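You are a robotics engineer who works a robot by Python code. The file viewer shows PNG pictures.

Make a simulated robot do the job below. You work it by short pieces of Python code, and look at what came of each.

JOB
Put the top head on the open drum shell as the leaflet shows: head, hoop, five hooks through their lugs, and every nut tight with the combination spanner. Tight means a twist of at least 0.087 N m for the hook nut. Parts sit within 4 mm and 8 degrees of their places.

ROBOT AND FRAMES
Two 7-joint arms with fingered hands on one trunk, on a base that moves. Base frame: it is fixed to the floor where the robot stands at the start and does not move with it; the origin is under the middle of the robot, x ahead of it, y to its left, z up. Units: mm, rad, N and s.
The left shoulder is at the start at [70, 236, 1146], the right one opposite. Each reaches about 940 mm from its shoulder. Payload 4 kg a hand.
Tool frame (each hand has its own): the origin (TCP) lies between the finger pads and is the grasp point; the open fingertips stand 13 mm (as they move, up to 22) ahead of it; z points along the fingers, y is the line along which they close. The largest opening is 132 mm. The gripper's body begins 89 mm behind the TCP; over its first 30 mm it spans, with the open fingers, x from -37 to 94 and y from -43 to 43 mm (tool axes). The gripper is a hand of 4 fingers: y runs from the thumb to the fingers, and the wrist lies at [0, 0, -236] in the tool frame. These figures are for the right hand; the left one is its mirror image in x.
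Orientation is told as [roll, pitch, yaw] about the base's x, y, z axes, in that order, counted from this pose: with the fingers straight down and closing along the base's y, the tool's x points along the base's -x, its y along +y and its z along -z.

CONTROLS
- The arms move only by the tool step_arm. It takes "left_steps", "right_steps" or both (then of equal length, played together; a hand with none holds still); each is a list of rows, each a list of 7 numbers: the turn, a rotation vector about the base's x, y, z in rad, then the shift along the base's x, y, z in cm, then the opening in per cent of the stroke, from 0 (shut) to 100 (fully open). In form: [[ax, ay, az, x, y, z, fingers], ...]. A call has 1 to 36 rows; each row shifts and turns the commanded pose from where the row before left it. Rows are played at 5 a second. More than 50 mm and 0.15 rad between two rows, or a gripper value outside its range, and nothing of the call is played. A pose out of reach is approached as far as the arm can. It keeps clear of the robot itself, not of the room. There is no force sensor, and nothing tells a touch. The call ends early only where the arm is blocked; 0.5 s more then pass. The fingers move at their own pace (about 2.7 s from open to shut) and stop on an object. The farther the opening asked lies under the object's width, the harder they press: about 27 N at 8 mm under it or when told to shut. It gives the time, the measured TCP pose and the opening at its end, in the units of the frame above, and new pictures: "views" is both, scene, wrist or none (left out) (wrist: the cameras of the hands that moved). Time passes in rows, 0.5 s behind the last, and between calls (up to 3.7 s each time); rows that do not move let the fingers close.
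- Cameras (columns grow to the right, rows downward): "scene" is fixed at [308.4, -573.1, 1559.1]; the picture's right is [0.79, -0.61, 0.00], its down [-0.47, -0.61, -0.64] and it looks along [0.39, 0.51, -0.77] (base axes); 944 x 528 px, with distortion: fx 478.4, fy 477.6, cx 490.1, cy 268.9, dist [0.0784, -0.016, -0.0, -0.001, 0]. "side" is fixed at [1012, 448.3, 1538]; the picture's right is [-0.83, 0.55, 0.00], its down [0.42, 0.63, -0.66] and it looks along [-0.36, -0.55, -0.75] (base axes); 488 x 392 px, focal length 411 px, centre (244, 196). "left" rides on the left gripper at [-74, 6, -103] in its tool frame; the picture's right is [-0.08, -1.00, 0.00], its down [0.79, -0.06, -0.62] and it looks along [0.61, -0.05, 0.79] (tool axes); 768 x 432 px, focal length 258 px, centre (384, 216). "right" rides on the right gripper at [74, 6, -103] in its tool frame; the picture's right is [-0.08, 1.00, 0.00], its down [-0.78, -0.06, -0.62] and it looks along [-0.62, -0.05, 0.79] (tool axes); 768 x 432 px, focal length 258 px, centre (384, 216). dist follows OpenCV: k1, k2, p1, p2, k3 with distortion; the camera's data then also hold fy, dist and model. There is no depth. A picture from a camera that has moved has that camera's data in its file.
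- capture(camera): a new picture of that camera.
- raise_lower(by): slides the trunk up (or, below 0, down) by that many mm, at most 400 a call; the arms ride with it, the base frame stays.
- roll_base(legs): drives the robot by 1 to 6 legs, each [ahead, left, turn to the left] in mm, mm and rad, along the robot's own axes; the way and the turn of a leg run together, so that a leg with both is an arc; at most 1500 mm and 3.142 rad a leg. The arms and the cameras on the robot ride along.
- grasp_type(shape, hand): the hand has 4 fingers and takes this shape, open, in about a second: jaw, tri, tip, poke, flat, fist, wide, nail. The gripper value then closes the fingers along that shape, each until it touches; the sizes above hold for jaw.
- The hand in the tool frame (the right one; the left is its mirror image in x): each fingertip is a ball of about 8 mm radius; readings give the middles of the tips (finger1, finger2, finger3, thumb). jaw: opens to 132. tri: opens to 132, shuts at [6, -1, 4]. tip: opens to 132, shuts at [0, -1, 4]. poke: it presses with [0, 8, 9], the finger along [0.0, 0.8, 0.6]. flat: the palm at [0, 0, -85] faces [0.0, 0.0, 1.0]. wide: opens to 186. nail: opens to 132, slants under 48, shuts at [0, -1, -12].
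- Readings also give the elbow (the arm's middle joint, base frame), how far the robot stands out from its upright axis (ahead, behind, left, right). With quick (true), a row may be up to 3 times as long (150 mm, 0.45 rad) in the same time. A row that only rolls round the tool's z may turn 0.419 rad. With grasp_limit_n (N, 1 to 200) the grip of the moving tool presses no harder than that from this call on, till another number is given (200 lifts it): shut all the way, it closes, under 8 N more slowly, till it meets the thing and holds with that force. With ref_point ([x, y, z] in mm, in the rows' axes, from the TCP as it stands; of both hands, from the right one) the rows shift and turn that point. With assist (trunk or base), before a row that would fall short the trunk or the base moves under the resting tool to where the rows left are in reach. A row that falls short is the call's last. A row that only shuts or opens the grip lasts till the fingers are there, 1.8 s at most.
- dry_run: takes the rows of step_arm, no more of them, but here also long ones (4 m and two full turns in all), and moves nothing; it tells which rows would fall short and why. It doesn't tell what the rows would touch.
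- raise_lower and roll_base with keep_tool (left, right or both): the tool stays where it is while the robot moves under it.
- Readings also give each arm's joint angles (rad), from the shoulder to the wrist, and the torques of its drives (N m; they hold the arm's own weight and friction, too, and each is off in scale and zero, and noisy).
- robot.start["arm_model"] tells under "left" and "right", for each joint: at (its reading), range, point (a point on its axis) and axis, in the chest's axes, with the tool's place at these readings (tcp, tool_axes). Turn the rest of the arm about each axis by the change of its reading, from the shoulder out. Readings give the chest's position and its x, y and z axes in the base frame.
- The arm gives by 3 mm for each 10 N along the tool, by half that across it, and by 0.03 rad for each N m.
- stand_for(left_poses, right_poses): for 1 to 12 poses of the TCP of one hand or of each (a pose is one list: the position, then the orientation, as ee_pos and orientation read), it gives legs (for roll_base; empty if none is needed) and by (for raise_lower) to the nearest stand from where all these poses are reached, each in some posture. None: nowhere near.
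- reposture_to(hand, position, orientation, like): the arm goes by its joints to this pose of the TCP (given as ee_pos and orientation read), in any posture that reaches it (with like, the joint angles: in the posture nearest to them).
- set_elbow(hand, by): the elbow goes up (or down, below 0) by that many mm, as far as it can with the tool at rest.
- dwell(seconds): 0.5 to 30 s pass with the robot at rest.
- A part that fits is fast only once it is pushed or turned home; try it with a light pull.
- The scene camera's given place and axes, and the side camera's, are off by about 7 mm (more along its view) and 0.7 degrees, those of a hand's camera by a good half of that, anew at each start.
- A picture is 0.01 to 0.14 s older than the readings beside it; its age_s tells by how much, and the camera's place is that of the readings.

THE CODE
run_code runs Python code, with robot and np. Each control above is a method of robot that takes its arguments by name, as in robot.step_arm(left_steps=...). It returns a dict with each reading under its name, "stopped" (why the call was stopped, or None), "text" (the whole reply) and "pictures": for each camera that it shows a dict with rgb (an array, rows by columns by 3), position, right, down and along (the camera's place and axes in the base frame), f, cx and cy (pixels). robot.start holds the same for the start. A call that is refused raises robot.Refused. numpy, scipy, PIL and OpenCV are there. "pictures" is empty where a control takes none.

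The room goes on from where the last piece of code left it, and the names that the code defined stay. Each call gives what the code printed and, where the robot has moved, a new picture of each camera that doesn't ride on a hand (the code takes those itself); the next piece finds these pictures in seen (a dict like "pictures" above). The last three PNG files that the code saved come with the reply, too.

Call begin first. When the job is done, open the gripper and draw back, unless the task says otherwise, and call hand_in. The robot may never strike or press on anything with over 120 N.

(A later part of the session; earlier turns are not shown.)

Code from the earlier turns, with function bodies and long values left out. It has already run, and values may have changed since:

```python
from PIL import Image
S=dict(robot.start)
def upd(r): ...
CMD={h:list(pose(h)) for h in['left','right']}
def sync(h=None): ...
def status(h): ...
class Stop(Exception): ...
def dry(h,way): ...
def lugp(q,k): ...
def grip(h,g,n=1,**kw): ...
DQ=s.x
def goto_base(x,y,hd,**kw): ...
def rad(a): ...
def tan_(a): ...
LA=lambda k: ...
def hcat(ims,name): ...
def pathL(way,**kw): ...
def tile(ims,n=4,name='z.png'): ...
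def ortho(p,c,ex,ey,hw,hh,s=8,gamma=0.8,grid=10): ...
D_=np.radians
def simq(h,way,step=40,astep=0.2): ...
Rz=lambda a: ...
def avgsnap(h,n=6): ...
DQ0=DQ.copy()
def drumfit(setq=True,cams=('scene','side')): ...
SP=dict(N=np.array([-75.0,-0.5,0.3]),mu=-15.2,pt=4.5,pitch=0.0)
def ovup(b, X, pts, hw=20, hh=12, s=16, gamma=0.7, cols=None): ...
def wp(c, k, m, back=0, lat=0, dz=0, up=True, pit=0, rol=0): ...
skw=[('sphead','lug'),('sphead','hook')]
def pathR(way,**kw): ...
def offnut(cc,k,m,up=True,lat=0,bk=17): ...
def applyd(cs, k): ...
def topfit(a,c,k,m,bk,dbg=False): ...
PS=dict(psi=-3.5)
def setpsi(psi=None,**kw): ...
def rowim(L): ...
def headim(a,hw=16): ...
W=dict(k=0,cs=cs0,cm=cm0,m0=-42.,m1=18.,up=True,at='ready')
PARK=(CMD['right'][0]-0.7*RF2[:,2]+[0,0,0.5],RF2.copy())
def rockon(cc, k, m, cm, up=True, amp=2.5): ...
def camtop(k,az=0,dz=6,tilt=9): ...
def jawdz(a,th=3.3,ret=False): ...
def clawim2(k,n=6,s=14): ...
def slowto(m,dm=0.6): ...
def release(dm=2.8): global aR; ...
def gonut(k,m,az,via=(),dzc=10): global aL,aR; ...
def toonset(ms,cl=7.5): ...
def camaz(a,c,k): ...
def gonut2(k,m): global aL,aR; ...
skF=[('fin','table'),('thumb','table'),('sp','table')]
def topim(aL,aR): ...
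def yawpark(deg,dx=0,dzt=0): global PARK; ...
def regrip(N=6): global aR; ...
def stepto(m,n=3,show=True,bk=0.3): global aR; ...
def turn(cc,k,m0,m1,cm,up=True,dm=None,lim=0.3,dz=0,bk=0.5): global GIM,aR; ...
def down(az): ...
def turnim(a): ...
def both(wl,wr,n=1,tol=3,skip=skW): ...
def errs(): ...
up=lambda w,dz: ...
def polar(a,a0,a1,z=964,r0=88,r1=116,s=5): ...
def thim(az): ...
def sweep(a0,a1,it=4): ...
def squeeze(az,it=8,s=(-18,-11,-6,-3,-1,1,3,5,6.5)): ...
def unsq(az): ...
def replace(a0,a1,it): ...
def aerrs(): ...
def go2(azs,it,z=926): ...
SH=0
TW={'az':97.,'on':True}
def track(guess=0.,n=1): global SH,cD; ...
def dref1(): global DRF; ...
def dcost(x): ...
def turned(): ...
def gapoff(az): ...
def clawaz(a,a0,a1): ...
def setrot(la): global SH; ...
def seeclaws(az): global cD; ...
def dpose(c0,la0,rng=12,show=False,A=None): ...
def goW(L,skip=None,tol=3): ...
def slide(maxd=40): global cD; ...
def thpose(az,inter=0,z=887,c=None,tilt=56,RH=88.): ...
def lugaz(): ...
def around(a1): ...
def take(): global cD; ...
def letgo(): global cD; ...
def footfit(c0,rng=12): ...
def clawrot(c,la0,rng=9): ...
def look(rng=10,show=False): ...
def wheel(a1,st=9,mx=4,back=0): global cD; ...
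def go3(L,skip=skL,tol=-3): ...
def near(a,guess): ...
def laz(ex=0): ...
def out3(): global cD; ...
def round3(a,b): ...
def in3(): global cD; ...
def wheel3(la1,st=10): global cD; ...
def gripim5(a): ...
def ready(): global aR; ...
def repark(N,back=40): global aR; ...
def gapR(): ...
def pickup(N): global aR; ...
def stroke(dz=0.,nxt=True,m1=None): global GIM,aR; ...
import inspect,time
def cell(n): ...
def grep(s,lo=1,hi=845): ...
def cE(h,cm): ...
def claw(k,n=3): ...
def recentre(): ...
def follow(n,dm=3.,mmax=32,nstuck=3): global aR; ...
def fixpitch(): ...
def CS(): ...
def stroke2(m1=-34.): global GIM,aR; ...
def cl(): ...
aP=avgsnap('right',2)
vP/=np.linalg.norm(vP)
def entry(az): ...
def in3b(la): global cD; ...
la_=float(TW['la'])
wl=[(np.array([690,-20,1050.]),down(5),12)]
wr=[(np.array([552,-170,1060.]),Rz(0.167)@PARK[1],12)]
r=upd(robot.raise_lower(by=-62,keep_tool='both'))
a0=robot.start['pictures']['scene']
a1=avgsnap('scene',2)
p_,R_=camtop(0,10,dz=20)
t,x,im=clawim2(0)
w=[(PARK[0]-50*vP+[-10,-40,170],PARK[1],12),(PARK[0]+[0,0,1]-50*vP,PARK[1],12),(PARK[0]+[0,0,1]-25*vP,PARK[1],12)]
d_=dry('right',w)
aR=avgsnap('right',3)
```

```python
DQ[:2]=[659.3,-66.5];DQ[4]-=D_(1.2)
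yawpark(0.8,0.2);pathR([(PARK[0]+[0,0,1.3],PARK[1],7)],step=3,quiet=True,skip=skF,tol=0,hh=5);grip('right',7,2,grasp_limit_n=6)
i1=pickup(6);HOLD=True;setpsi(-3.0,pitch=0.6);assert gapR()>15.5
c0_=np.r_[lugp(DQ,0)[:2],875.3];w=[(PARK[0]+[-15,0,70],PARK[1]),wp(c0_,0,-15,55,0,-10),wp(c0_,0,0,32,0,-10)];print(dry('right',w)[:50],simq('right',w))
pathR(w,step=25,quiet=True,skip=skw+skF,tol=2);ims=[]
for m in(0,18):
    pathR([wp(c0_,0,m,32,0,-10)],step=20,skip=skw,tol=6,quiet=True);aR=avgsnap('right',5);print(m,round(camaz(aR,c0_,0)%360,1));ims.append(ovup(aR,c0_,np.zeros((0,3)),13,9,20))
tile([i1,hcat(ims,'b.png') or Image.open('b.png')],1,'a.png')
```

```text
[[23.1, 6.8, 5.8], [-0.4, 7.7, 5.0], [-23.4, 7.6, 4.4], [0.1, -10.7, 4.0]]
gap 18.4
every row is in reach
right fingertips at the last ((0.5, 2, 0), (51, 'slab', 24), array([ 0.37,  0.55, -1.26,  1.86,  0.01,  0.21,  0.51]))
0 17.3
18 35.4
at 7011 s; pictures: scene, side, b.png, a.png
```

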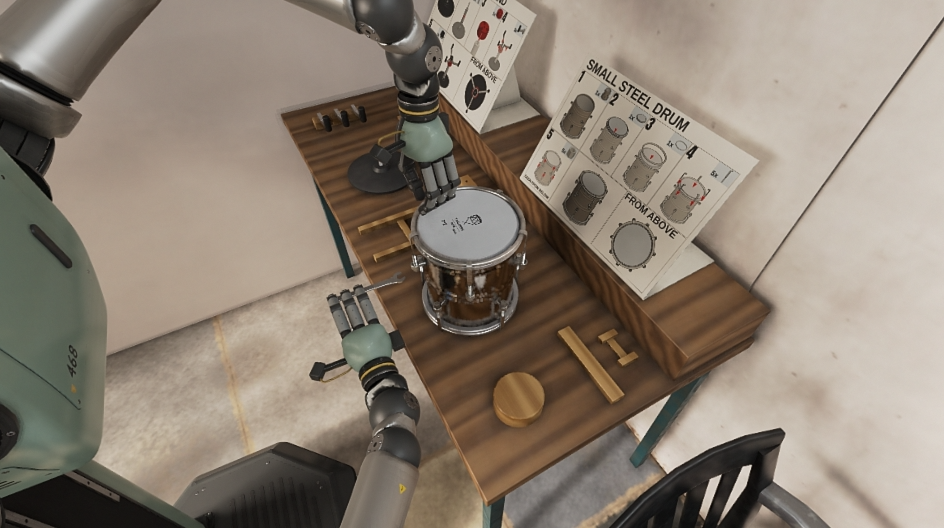

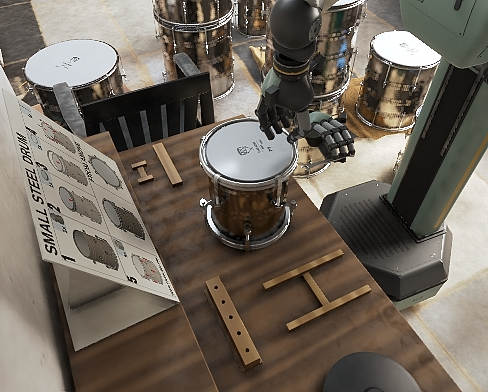

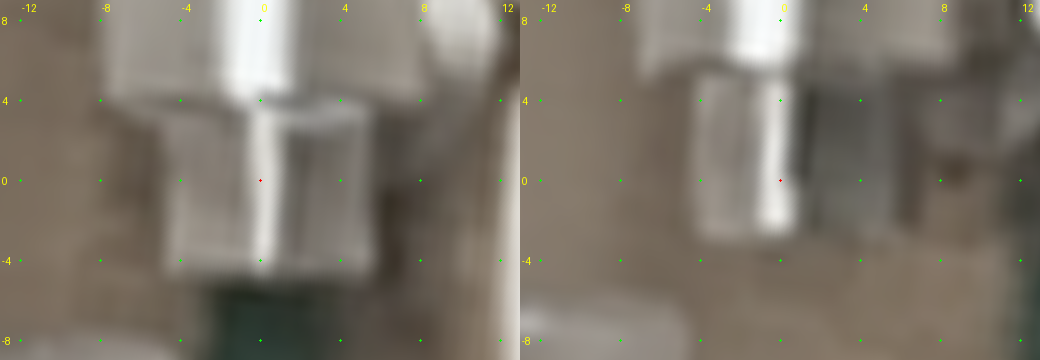

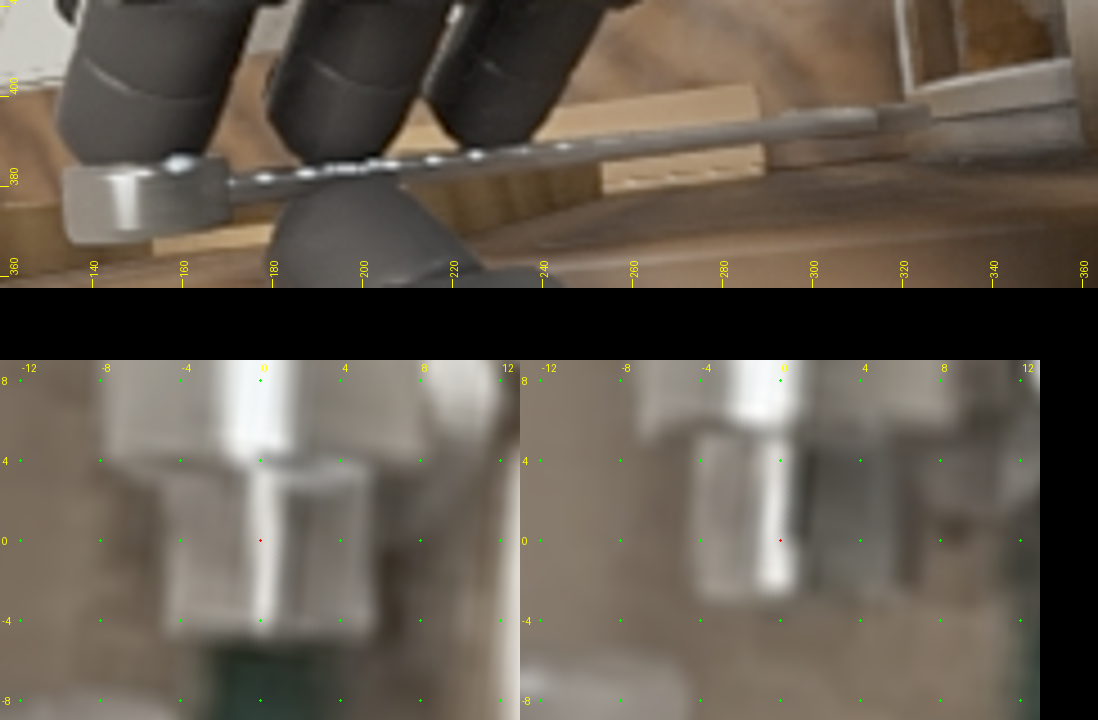

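```python
setpsi(-1.1,pitch=-0.5);gonut2(0,18);k=0
ok=rockon(W['cs'],0,W['m0'],W['cm'],True);aR=avgsnap('right',2);W['at']='on';W['m']=W['m0']+1;j=jawdz(aR,3.9);print('on',ok,j,gapR());ims=[rowim([headim(aR,14),headim(aR,14)])]
try:
    if ok and j[0]>-3:print(toonset(np.arange(W['m']+3,48,3.),cl=6.8))
finally:
    tile(ims[-9:],3,'a.png');gripim5(aR).save('b.png');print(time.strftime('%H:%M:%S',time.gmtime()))
```

```text
(array([-1.95, 18.07]), array([0.7, 0. ]), np.float64(0.085), np.float64(0.083))
top [ 0.51 16.02]; jaw dz -1.8 0.657 pitch 0.33; claw (3.0, 2.25) -0.7 cs [-1.5 -1.6  0. ]
rock: drum gave [-0.1  0. ] [ 1.2 -0.2]
on True (-2.0, -1.0, 0.638) 15.7
22.0 (2.5, 1.75) -0.4 [ 0.02 -0.   -0.01] m 22.0 back 3.7 lat -0.9 dz -0.9 6.1 -8.6
25.0 (2.5, 2.25) -0.4 [ 0.03  0.   -0.  ] m 25.0 back 2.2 lat 0.1 dz -0.9 6.1 -8.6
28.0 (2.5, 2.25) -0.3 [ 0.03  0.   -0.  ] m 28.0 back 0.6 lat 0.3 dz -0.4 6.1 -8.6
31.0 (2.5, 2.0) -0.4 [0.04 0.01 0.  ] m 31.0 back 0.8 lat -0.4 dz -1.3 4.9 -7.7
34.0 (2.75, 2.25) -0.3 [0.04 0.   0.  ] m 33.9 back 0.6 lat 0.6 dz -1.0 4.9 -7.7
37.0 (2.25, 2.0) -0.4 [ 0.04 -0.    0.  ] m 37.0 back 1.3 lat -0.1 dz -0.9 4.9 -7.7
40.0 (2.5, 2.25) -0.5 [ 0.04 -0.    0.01] m 40.0 back 1.5 lat -0.1 dz -1.2 4.9 -7.7
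43.0 (2.5, 2.5) -0.4 [ 0.04 -0.01  0.  ] m 43.0 back 0.8 lat -0.2 dz -1.1 4.9 -7.7
46.0 (2.25, 2.5) -0.4 [ 0.03 -0.01  0.  ] m 46.1 back 1.6 lat -0.1 dz -0.7 4.9 -9.2
False
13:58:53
at 7025 s; pictures: scene, side, a.png, b.png
```

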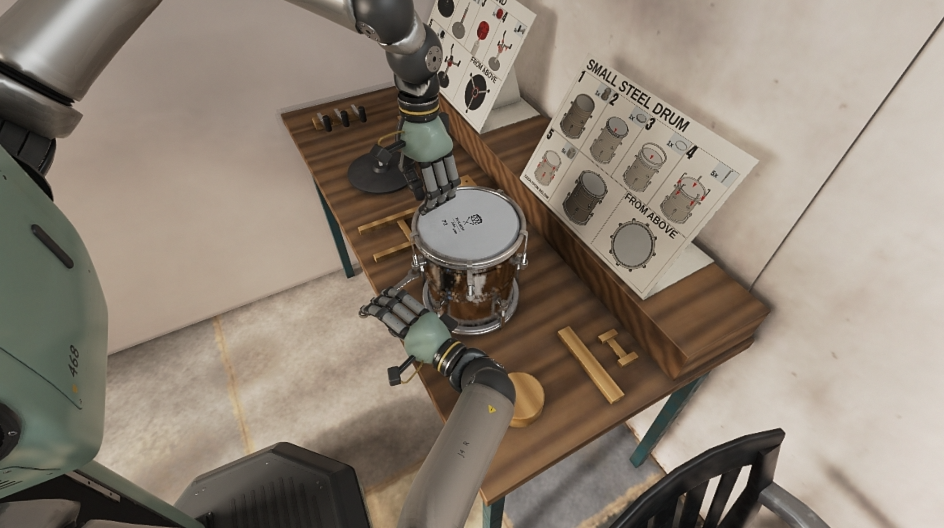

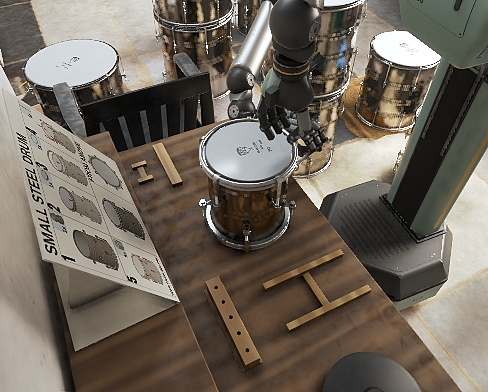

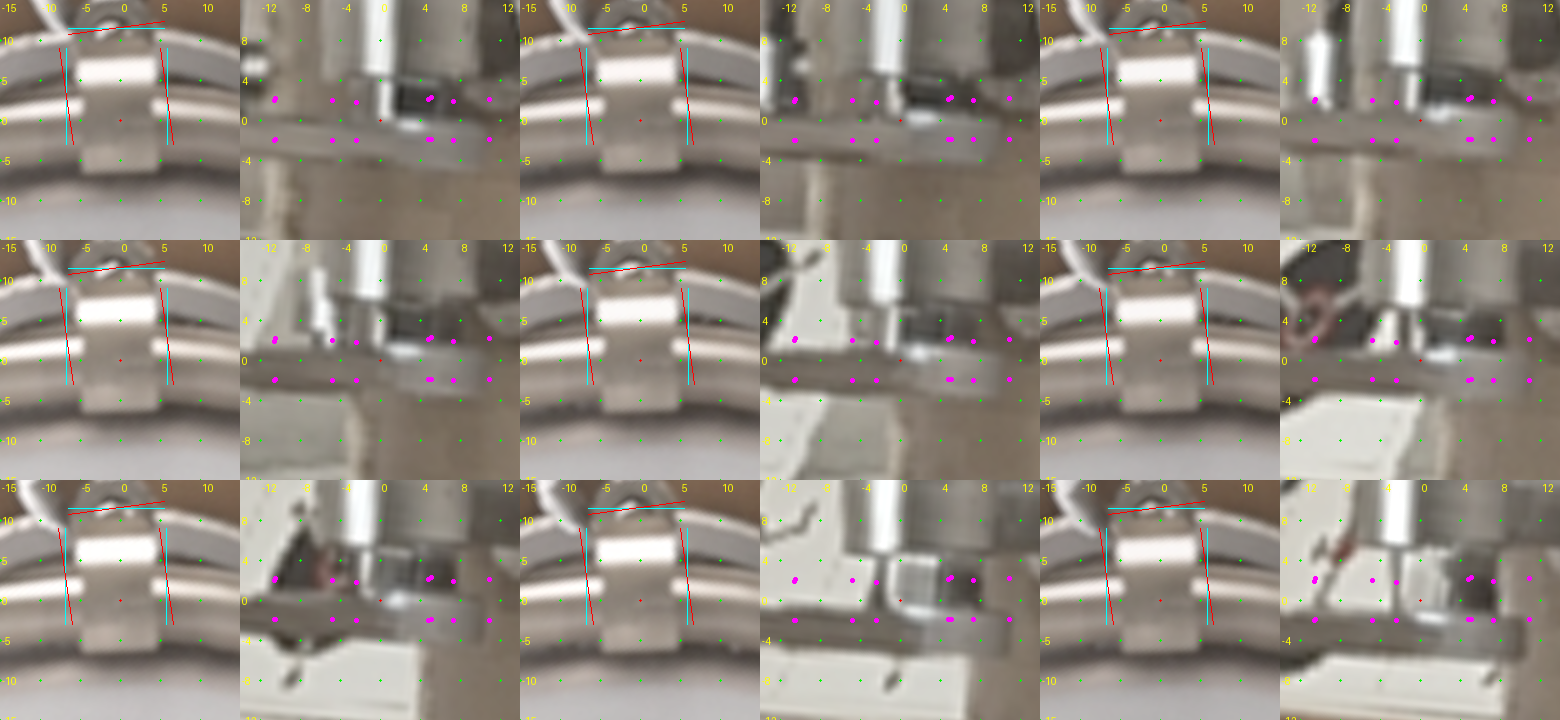

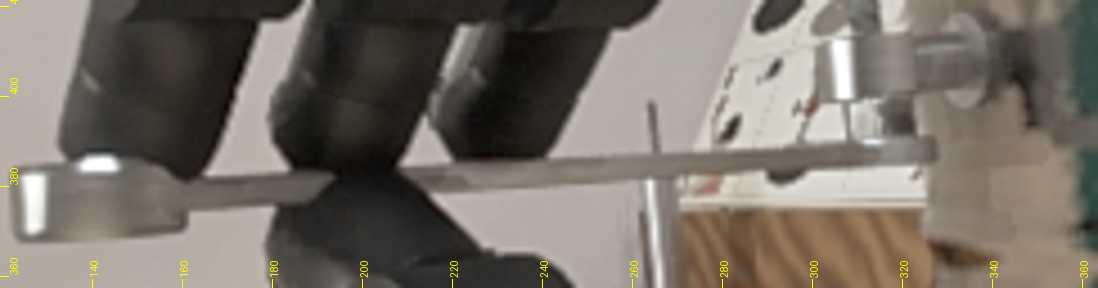

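```python
offnut(W['cs'],0,43);W['m']=43.;W['at']='off';ims=[];c0_=np.r_[lugp(DQ,0)[:2],875.3]
for m in(36,18):
    pathR([wp(c0_,0,m,32,0,-10)],step=20,skip=skw,tol=6,quiet=True);aR=avgsnap('right',5);print(m,round(camaz(aR,c0_,0)%360,1));ims.append(ovup(aR,c0_,np.zeros((0,3)),13,9,20))
hcat(ims,'b.png');gripim5(aR).save('a.png');print(S['right_fingertips'],jawdz(aR,3.9))
```

```text
36 52.6
18 34.5
[[22.8, 5.3, 6.3], [0.0, 4.9, 3.9], [-22.4, 4.5, 4.4], [0.4, -8.2, 3.8]] (-4.4, -0.8, 0.698)
at 7029 s; pictures: scene, side, b.png, a.png
```

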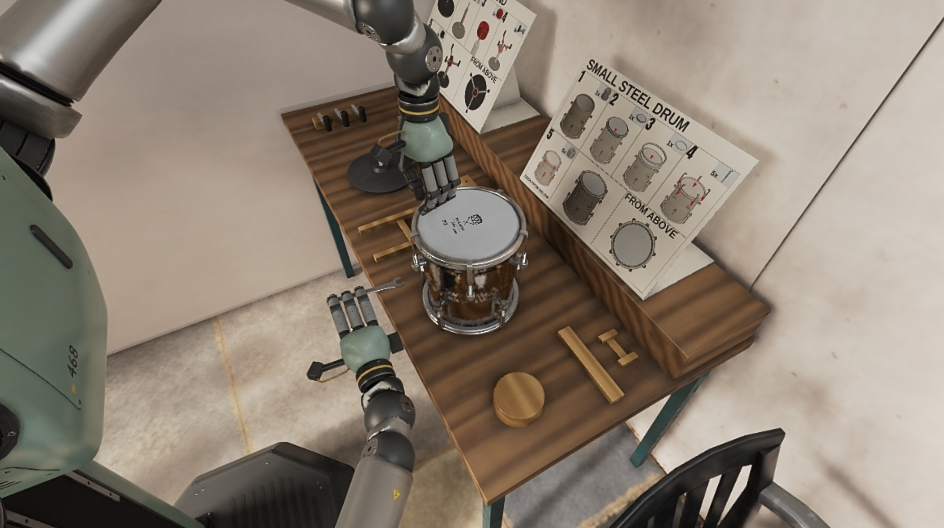

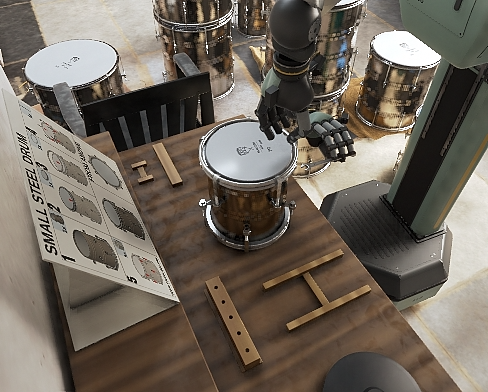

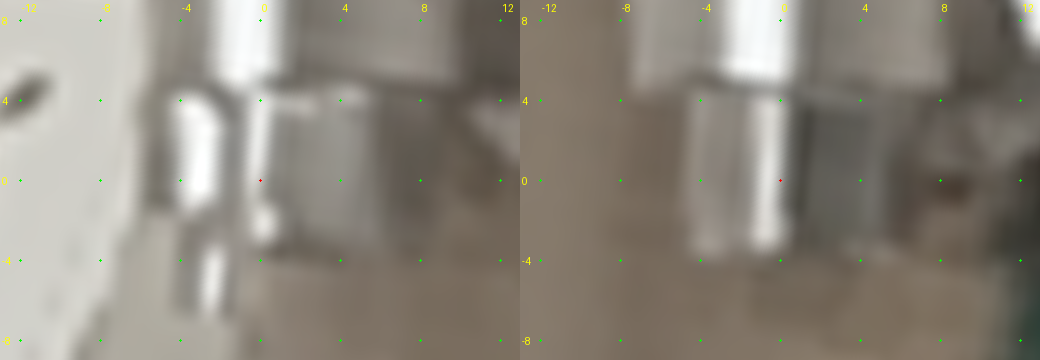

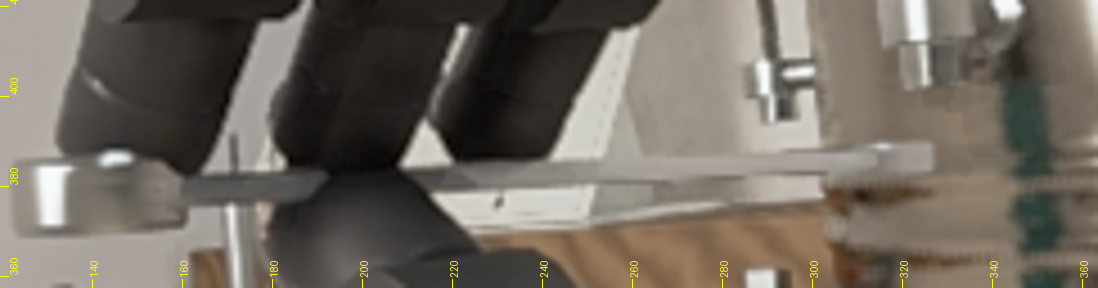

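```python
yawpark(0,-4.0);W['m']=18.
pathR([wp(c0_,0,10,50),(PARK[0]+[-15,0,80],PARK[1]),(PARK[0]+[0,0,14],PARK[1])],step=25,quiet=True,skip=skw+skF,tol=2)
pathR([(PARK[0]+[0,0,1.3],PARK[1])],step=3,quiet=True,skip=skF,tol=0,hh=5);grip('right',7,3,grasp_limit_n=6);i0=gripim5(avgsnap('right',2))
yawpark(0,4.0);pathR([(PARK[0]+[0,0,1.3],PARK[1],7)],step=3,quiet=True,skip=skF,tol=0,hh=5);aR=avgsnap('right',3);tile([i0,gripim5(aR)],1,'a.png')
```

```text
at 7036 s; pictures: scene, side, a.png
```

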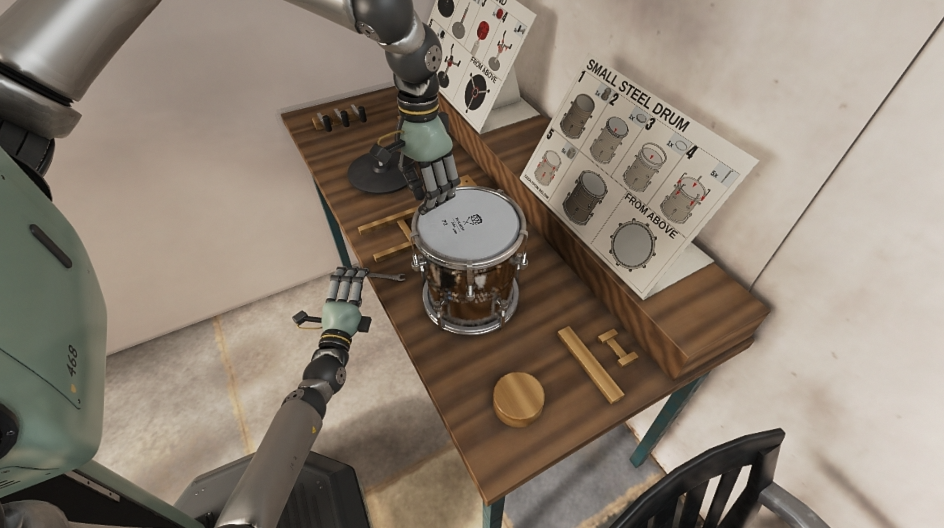

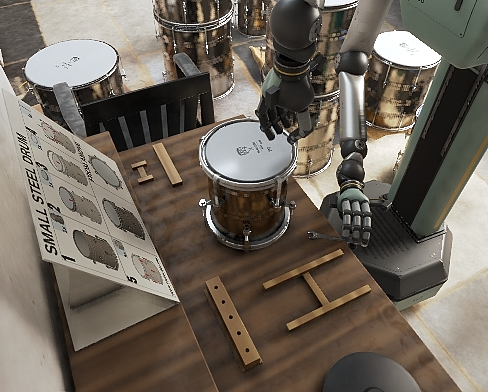

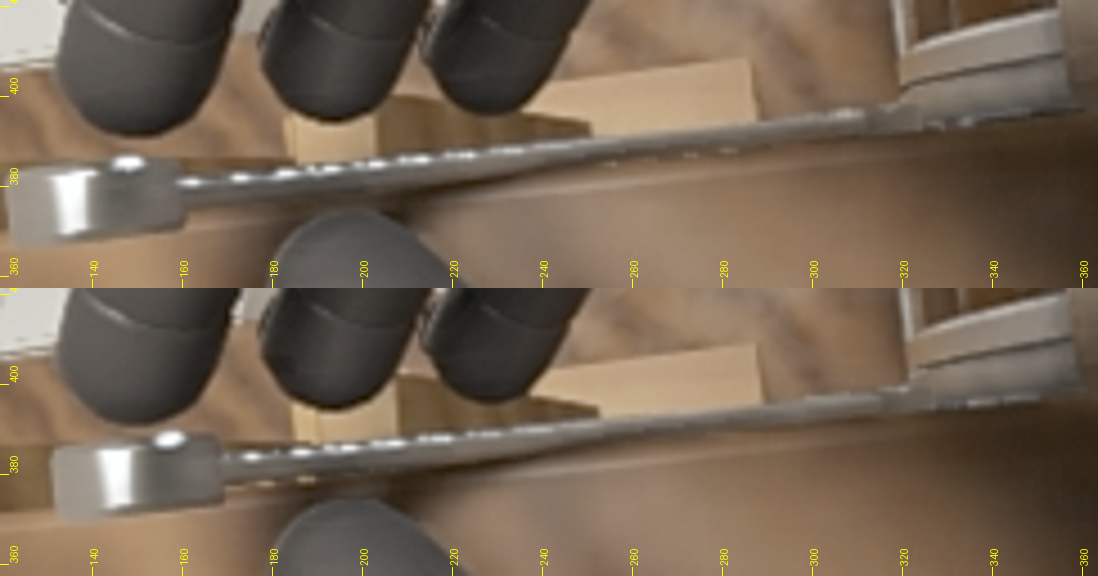

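```python
yawpark(2.3,0.2);pathR([(PARK[0]+[0,0,1.3],PARK[1],7)],step=3,astep=0.03,quiet=True,skip=skF,tol=0,hh=5)
i1=pickup(6);setpsi(-3.0,pitch=0.4);assert gapR()>15.5
pathR([(PARK[0]+[-15,0,70],PARK[1]),wp(c0_,0,0,55),wp(c0_,0,20,32)],step=25,quiet=True,skip=skw+skF,tol=2)
gonut2(0,20.5);tile([i1,gripim5(aR)],1,'b.png');print(gapR())
```

```text
[[23.3, 8.5, 4.5], [-0.3, 7.8, 5.4], [-23.1, 8.1, 5.2], [-0.4, -8.5, 2.7]]
gap 16.3
(array([-2.8 , 19.81]), array([ 0.7, -0.6]), np.float64(0.084), np.float64(0.084))
top [ 0.5  15.55]; jaw dz -2.4 0.832 pitch 1.51; claw (2.75, 2.75) -0.4 cs [-0.  -2.5  0. ]
17.8
at 7044 s; pictures: scene, side, a.png, b.png
```

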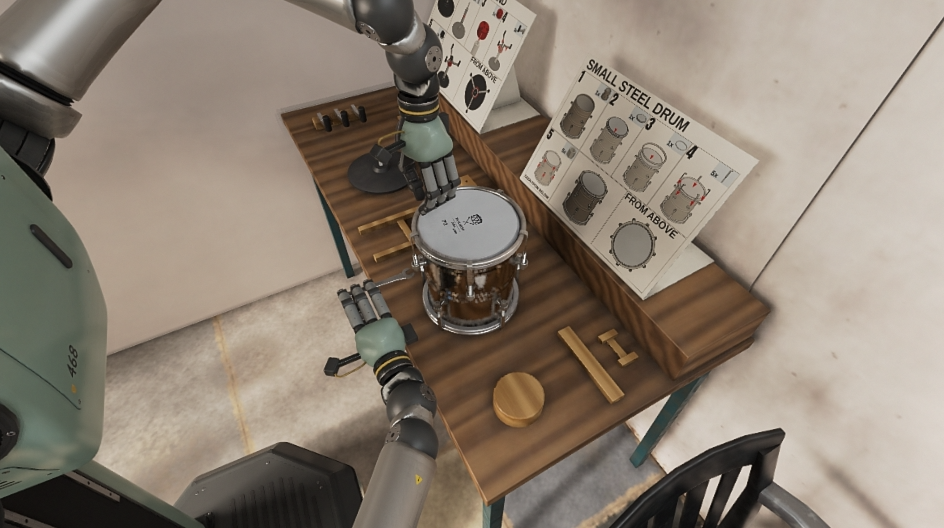

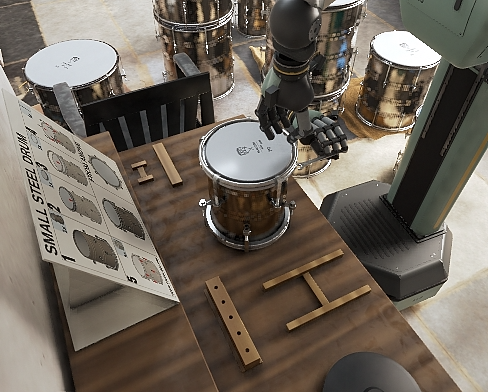

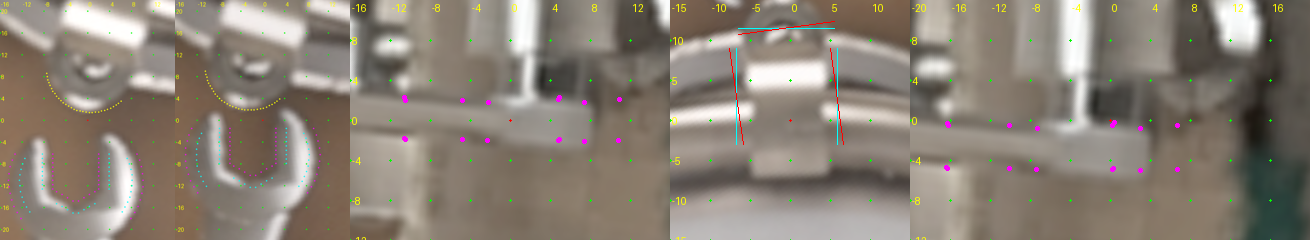

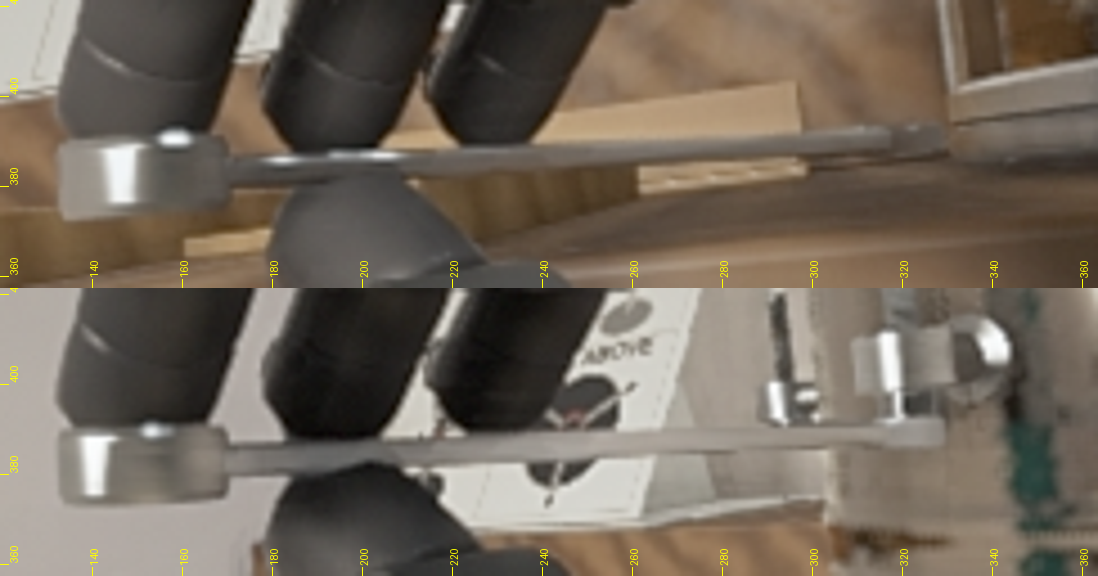

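```python
W['m0']=19.;W['cs'][2]+=0.5
ok=rockon(W['cs'],0,W['m0'],W['cm'],True,amp=4);aR=avgsnap('right',3);W['at']='on';W['m']=W['m0']+1;j=jawdz(aR,3.9);print('on',ok,j,gapR())
aL=avgsnap('left',3);A=LA(0)+D_(W['m']);r=topfit(aL,W['cm'],0,W['m'],0.5);print(r[:4]);tile([gripim5(aR),rowim([headim(aR,14),r[4].resize((175,240)),ortho(aL,W['cm']+4*rad(A),tan_(A),-rad(A),15,15,s=8,grid=4,gamma=0.7)])],1,'a.png')
```

```text
rock: drum gave [ 0. -0.] [ 0. -0.]
on True (-5.0, 0.8, 0.476) 11.4
(array([3.84, 4.01]), array([-5.3, -0.6]), np.float64(0.025), np.float64(0.029))
at 7052 s; pictures: scene, side, a.png
```

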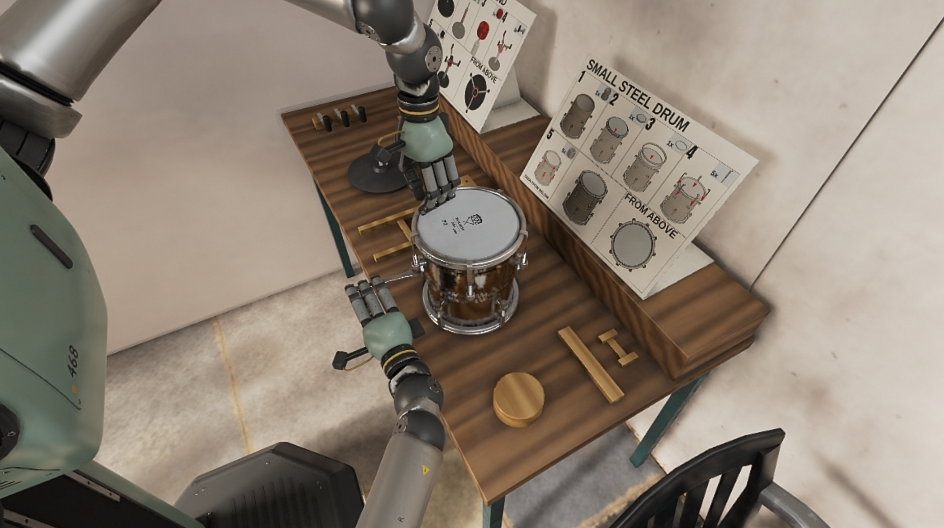

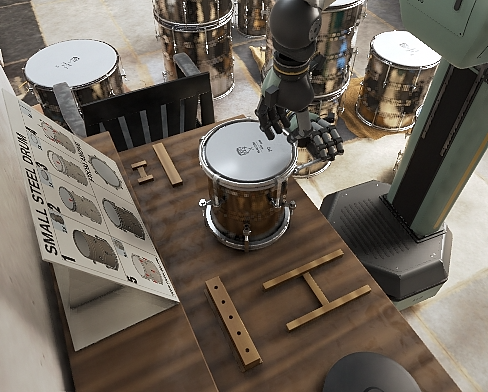

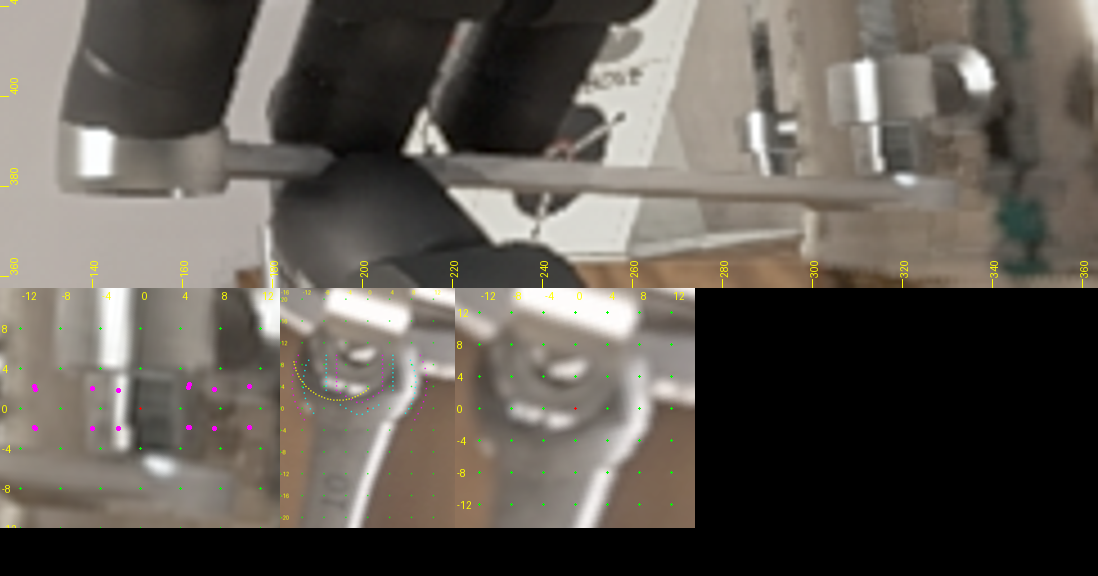

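```python
offnut(W['cs'],0,19);setpsi(pitch=4.6);g=ready();g=ready()
ok=rockon(W['cs'],0,W['m0'],W['cm'],True,amp=4);aR=avgsnap('right',3);W['at']='on';W['m']=W['m0']+1;j=jawdz(aR,3.9);print('on',ok,j,gapR());i0=gripim5(aR);ims=[rowim([g[1].resize((240,240)),headim(aR,14)])]
try:
    if ok and j[0]>-2.7 and DRF['x'] is not None:print(toonset(np.arange(W['m']+3,42,3.),cl=6.8))
finally:
    tile(ims[-9:],3,'a.png');tile([i0,gripim5(aR)],1,'b.png');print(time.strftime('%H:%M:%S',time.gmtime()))
```

```text
top [ 0.69 16.01]; jaw dz 0.6 0.521 pitch 4.6; top [ 0.78 15.97]; jaw dz 0.6 0.526 pitch 4.6; rock: drum gave [ 0. -0.] [ 0. -0.]
on True (1.8, 1.6, 0.479) 9.6
23.0 (3.5, 3.5) -0.6 [ 0.03  0.01 -0.  ] m 23.2 back 2.4 lat -1.8 dz -1.0 4.0 -5.6
26.0 (5.25, 4.75) -2.8 [ 0.88 -0.95  0.73] m 25.9 back 2.2 lat -0.9 dz -0.1 4.0 -5.6
ONSET [ 0.85 -0.96  0.73]
True
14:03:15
at 7064 s; pictures: scene, side, a.png, b.png
```

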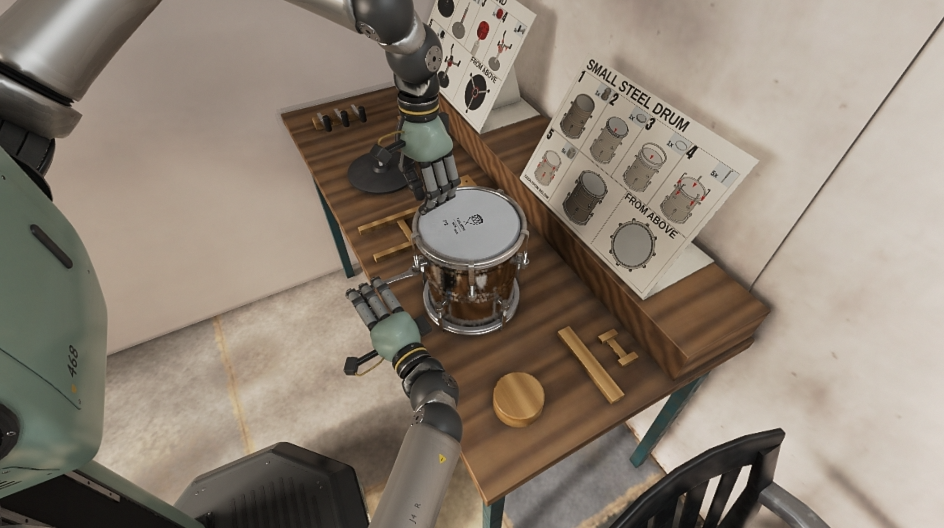

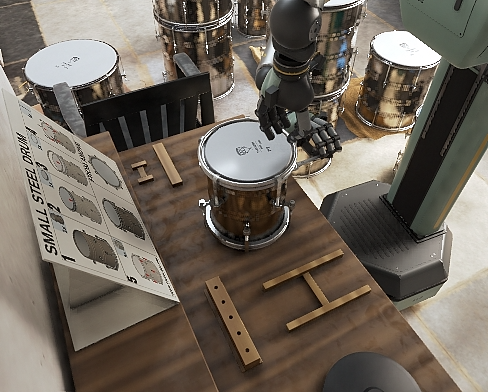

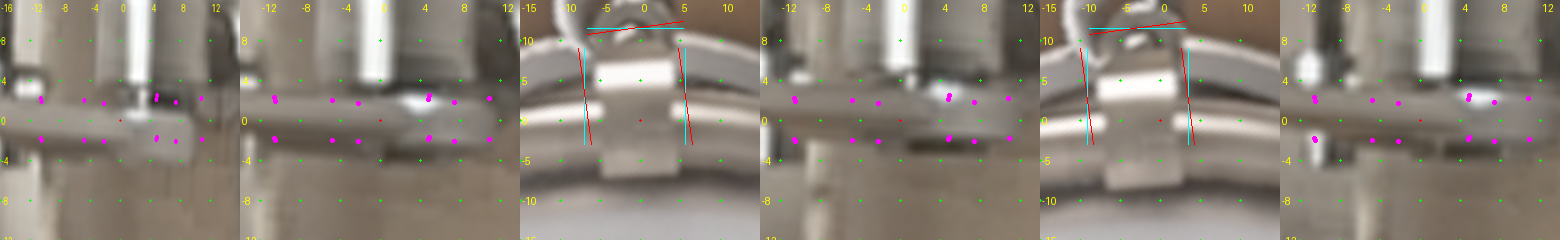

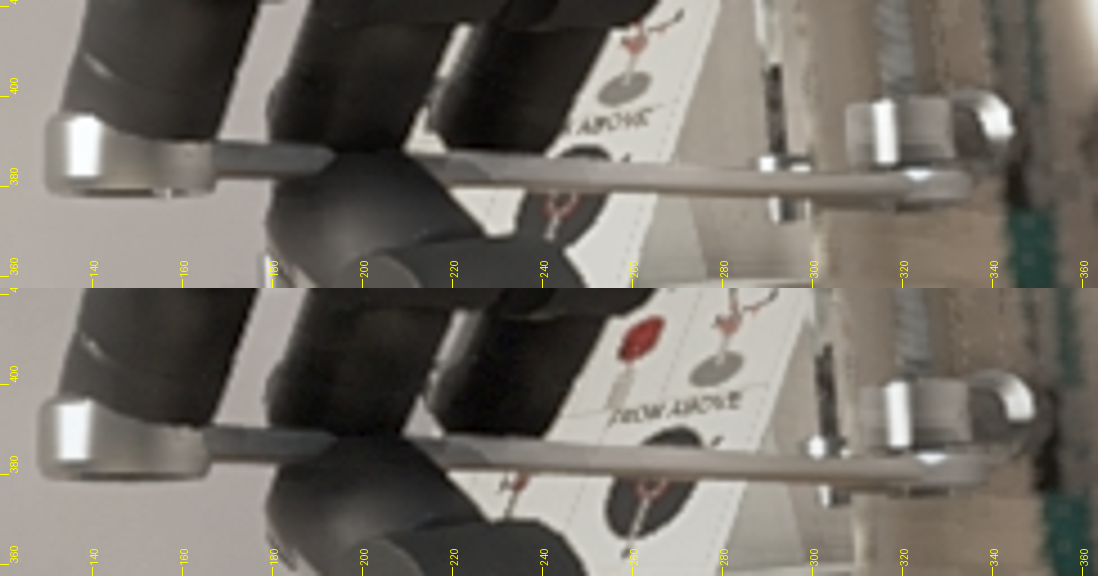

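```python
z_=W['cs'][2];x=DRF['x'].copy();applyd([],0);W['m']-=np.degrees(x[2]/100);ps0=PS['psi'];setpsi(-4.8);W['m']+=-4.8-ps0+0.9;A=LA(0)+D_(W['m']);W['cs']=np.r_[(CMD['right'][0]+CMD['right'][1]@SP['N']-0.3*rad(A))[:2],z_]
ims=release(dm=3.0);assert W['at']=='off';t,x,im=clawim2(0,5);print(t,x);ims=[im]
c0_=np.r_[lugp(DQ,0)[:2],875.3];c1_=np.r_[lugp(DQ,1)[:2],875.3];print(np.degrees(LA(1)),c1_)
for az in(45,30,15,0):
    p_,R_=camtop(1,az,dz=12);wl=[(CMD['left'][0]+[0,0,12],CMD['left'][1]),(p_+[0,0,20],R_),(p_,R_)];d_=dry('left',wl);s_=simq('left',wl);print(az,d_[:40],s_)
    if d_.startswith('every') and s_[0][0]>0.1:break
else:raise Stop()
w=[wp(W['cs'],0,W['m'],45),wp(c1_,1,-65,105),wp(c1_,1,-60,32,0,-10)];d_=dry('right',w+[wp(c1_,1,-25,0),wp(c1_,1,-85,0)]);print(d_[:60],simq('right',w+[wp(c1_,1,-25,0),wp(c1_,1,-85,0)]));assert d_.startswith('every')
pathR(w,step=25,quiet=True,skip=skw,tol=4);pathL(wl,quiet=True)
for m in(-60,-42):
    pathR([wp(c1_,1,m,32,0,-10)],step=20,skip=skw,tol=6,quiet=True);aR=avgsnap('right',5);print(m,round(camaz(aR,c1_,1)%360-360,1));ims.append(ovup(aR,c1_,np.zeros((0,3)),13,9,20))
t,x,im=clawim2(1,5);print(t,x);hcat(ims+[im],'a.png');gripim5(aR).save('b.png')
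```

```text
2.3 -0.0; 4.5 0.0; 7 0.0; 10 0.8; 15.5 0.7; released True m 21.4 claw (4.25, 3.75) -1.6 [0.0, -5.6, 2.3]
(4.25, 3.5) -1.6
235.16033968026048 [ 600.607 -154.726  875.3  ]
45 every row is in reach
left fingertips at ((0.3, 5, 0), (113, 'shell', 24), array([ 2.12,  0.07, -2.26,  1.21, -1.15,  0.81,  2.1 ]))
every row is in reach
right fingertips at the last pose, as  ((0.31, 6, 8), (36, 'stack', 6), array([ 0.25,  0.59, -0.88,  1.82, -0.15,  0.24,  0.47]))
hand-hand (137.8, 'fintip', 'sphead')
-60 -41.5
-42 -23.4
(-1.75, -1.25) -2.3
at 7075 s; pictures: scene, side, a.png, b.png
```

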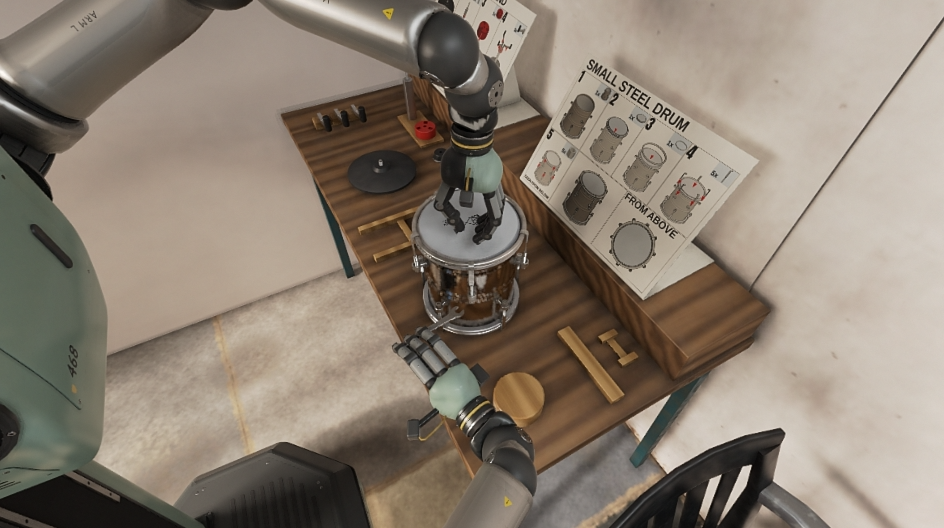

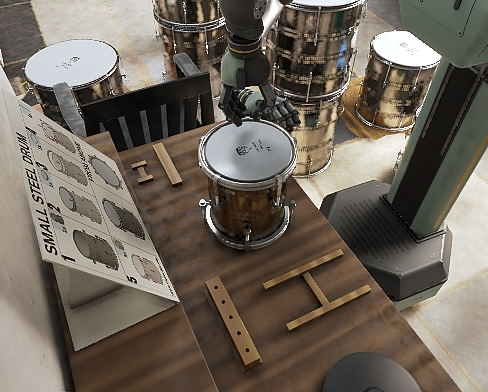

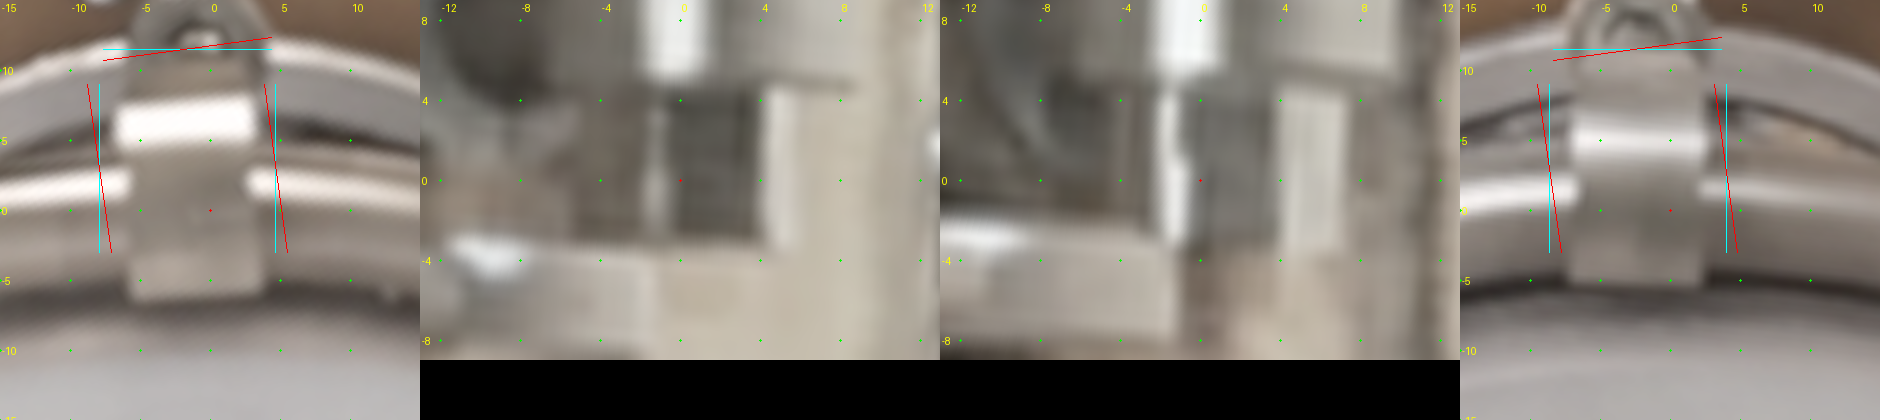

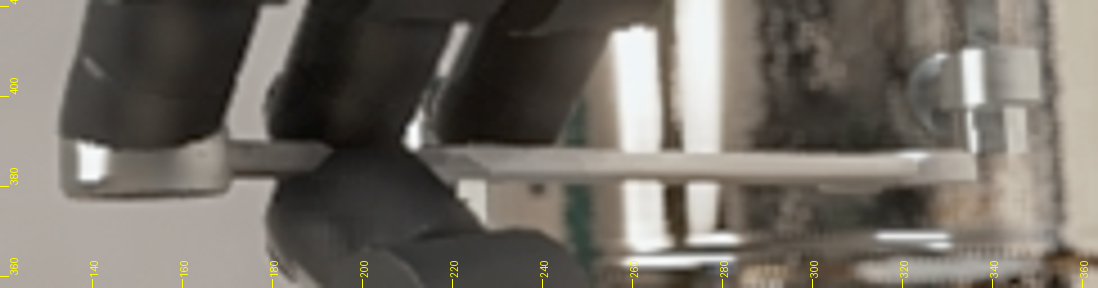

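```python
setpsi(-4.3,pitch=3.0);gonut2(1,-60);g=ready()
ok=rockon(W['cs'],1,W['m0'],W['cm'],True,amp=4);aR=avgsnap('right',3);W['at']='on';W['m']=W['m0']+1;j=jawdz(aR,3.9);print('on',ok,j,gapR());i0=gripim5(aR);ims=[rowim([g[1].resize((240,240)),headim(aR,14)])]
try:
    if ok and j[0]>-2.7:print(toonset(np.arange(W['m']+3,-24,3.),cl=6.8))
finally:
    tile(ims[:1]+ims[1:][-8:],3,'a.png');tile([i0,gripim5(aR)],1,'b.png');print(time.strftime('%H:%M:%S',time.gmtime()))
```

```text
(array([-1.1 , 21.83]), array([ 0.9, -2.5]), np.float64(0.082), np.float64(0.101))
top [-0.66 15.38]; top [-0.73 15.46]; top [-0.1 15.4]; jaw dz 1.0 0.84 pitch 2.54; claw (-1.25, -1.25) -2.4 cs [ 1.5 -2.8  0. ]
top [ 0.22 15.57]; jaw dz 0.0 0.885 pitch 2.54; rock: drum gave [-0.  0.] [0. 0.]
on True (2.0, 1.6, 1.037) 9.6
-56.0 (-1.5, -0.5) -2.4 [ 0.01 -0.02  0.  ] m -55.9 back 0.5 lat 1.0 dz 0.1 4.0 -5.6
-53.0 (-1.25, -1.0) -3.0 [ 0.09 -0.15  0.1 ] m -53.0 back 0.5 lat 0.4 dz 0.5 4.0 -5.6
-50.0 (-0.25, -0.25) -2.9 [ 0.14 -0.18  0.12] m -50.1 back -0.2 lat -0.1 dz -0.9 4.0 -5.6
-47.0 (0.5, 0.75) -3.6 [-0.06 -0.4   0.26] m -46.7 back -1.3 lat 0.1 dz 0.9 4.0 -5.6
-44.0 (2.5, 2.0) -4.2 [-0.7  -0.77  0.76] m -44.0 back -0.5 lat -0.6 dz -0.1 4.0 -5.6
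ONSET [-0.64 -0.37  0.5 ]
True
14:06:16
at 7089 s; pictures: scene, side, a.png, b.png
```

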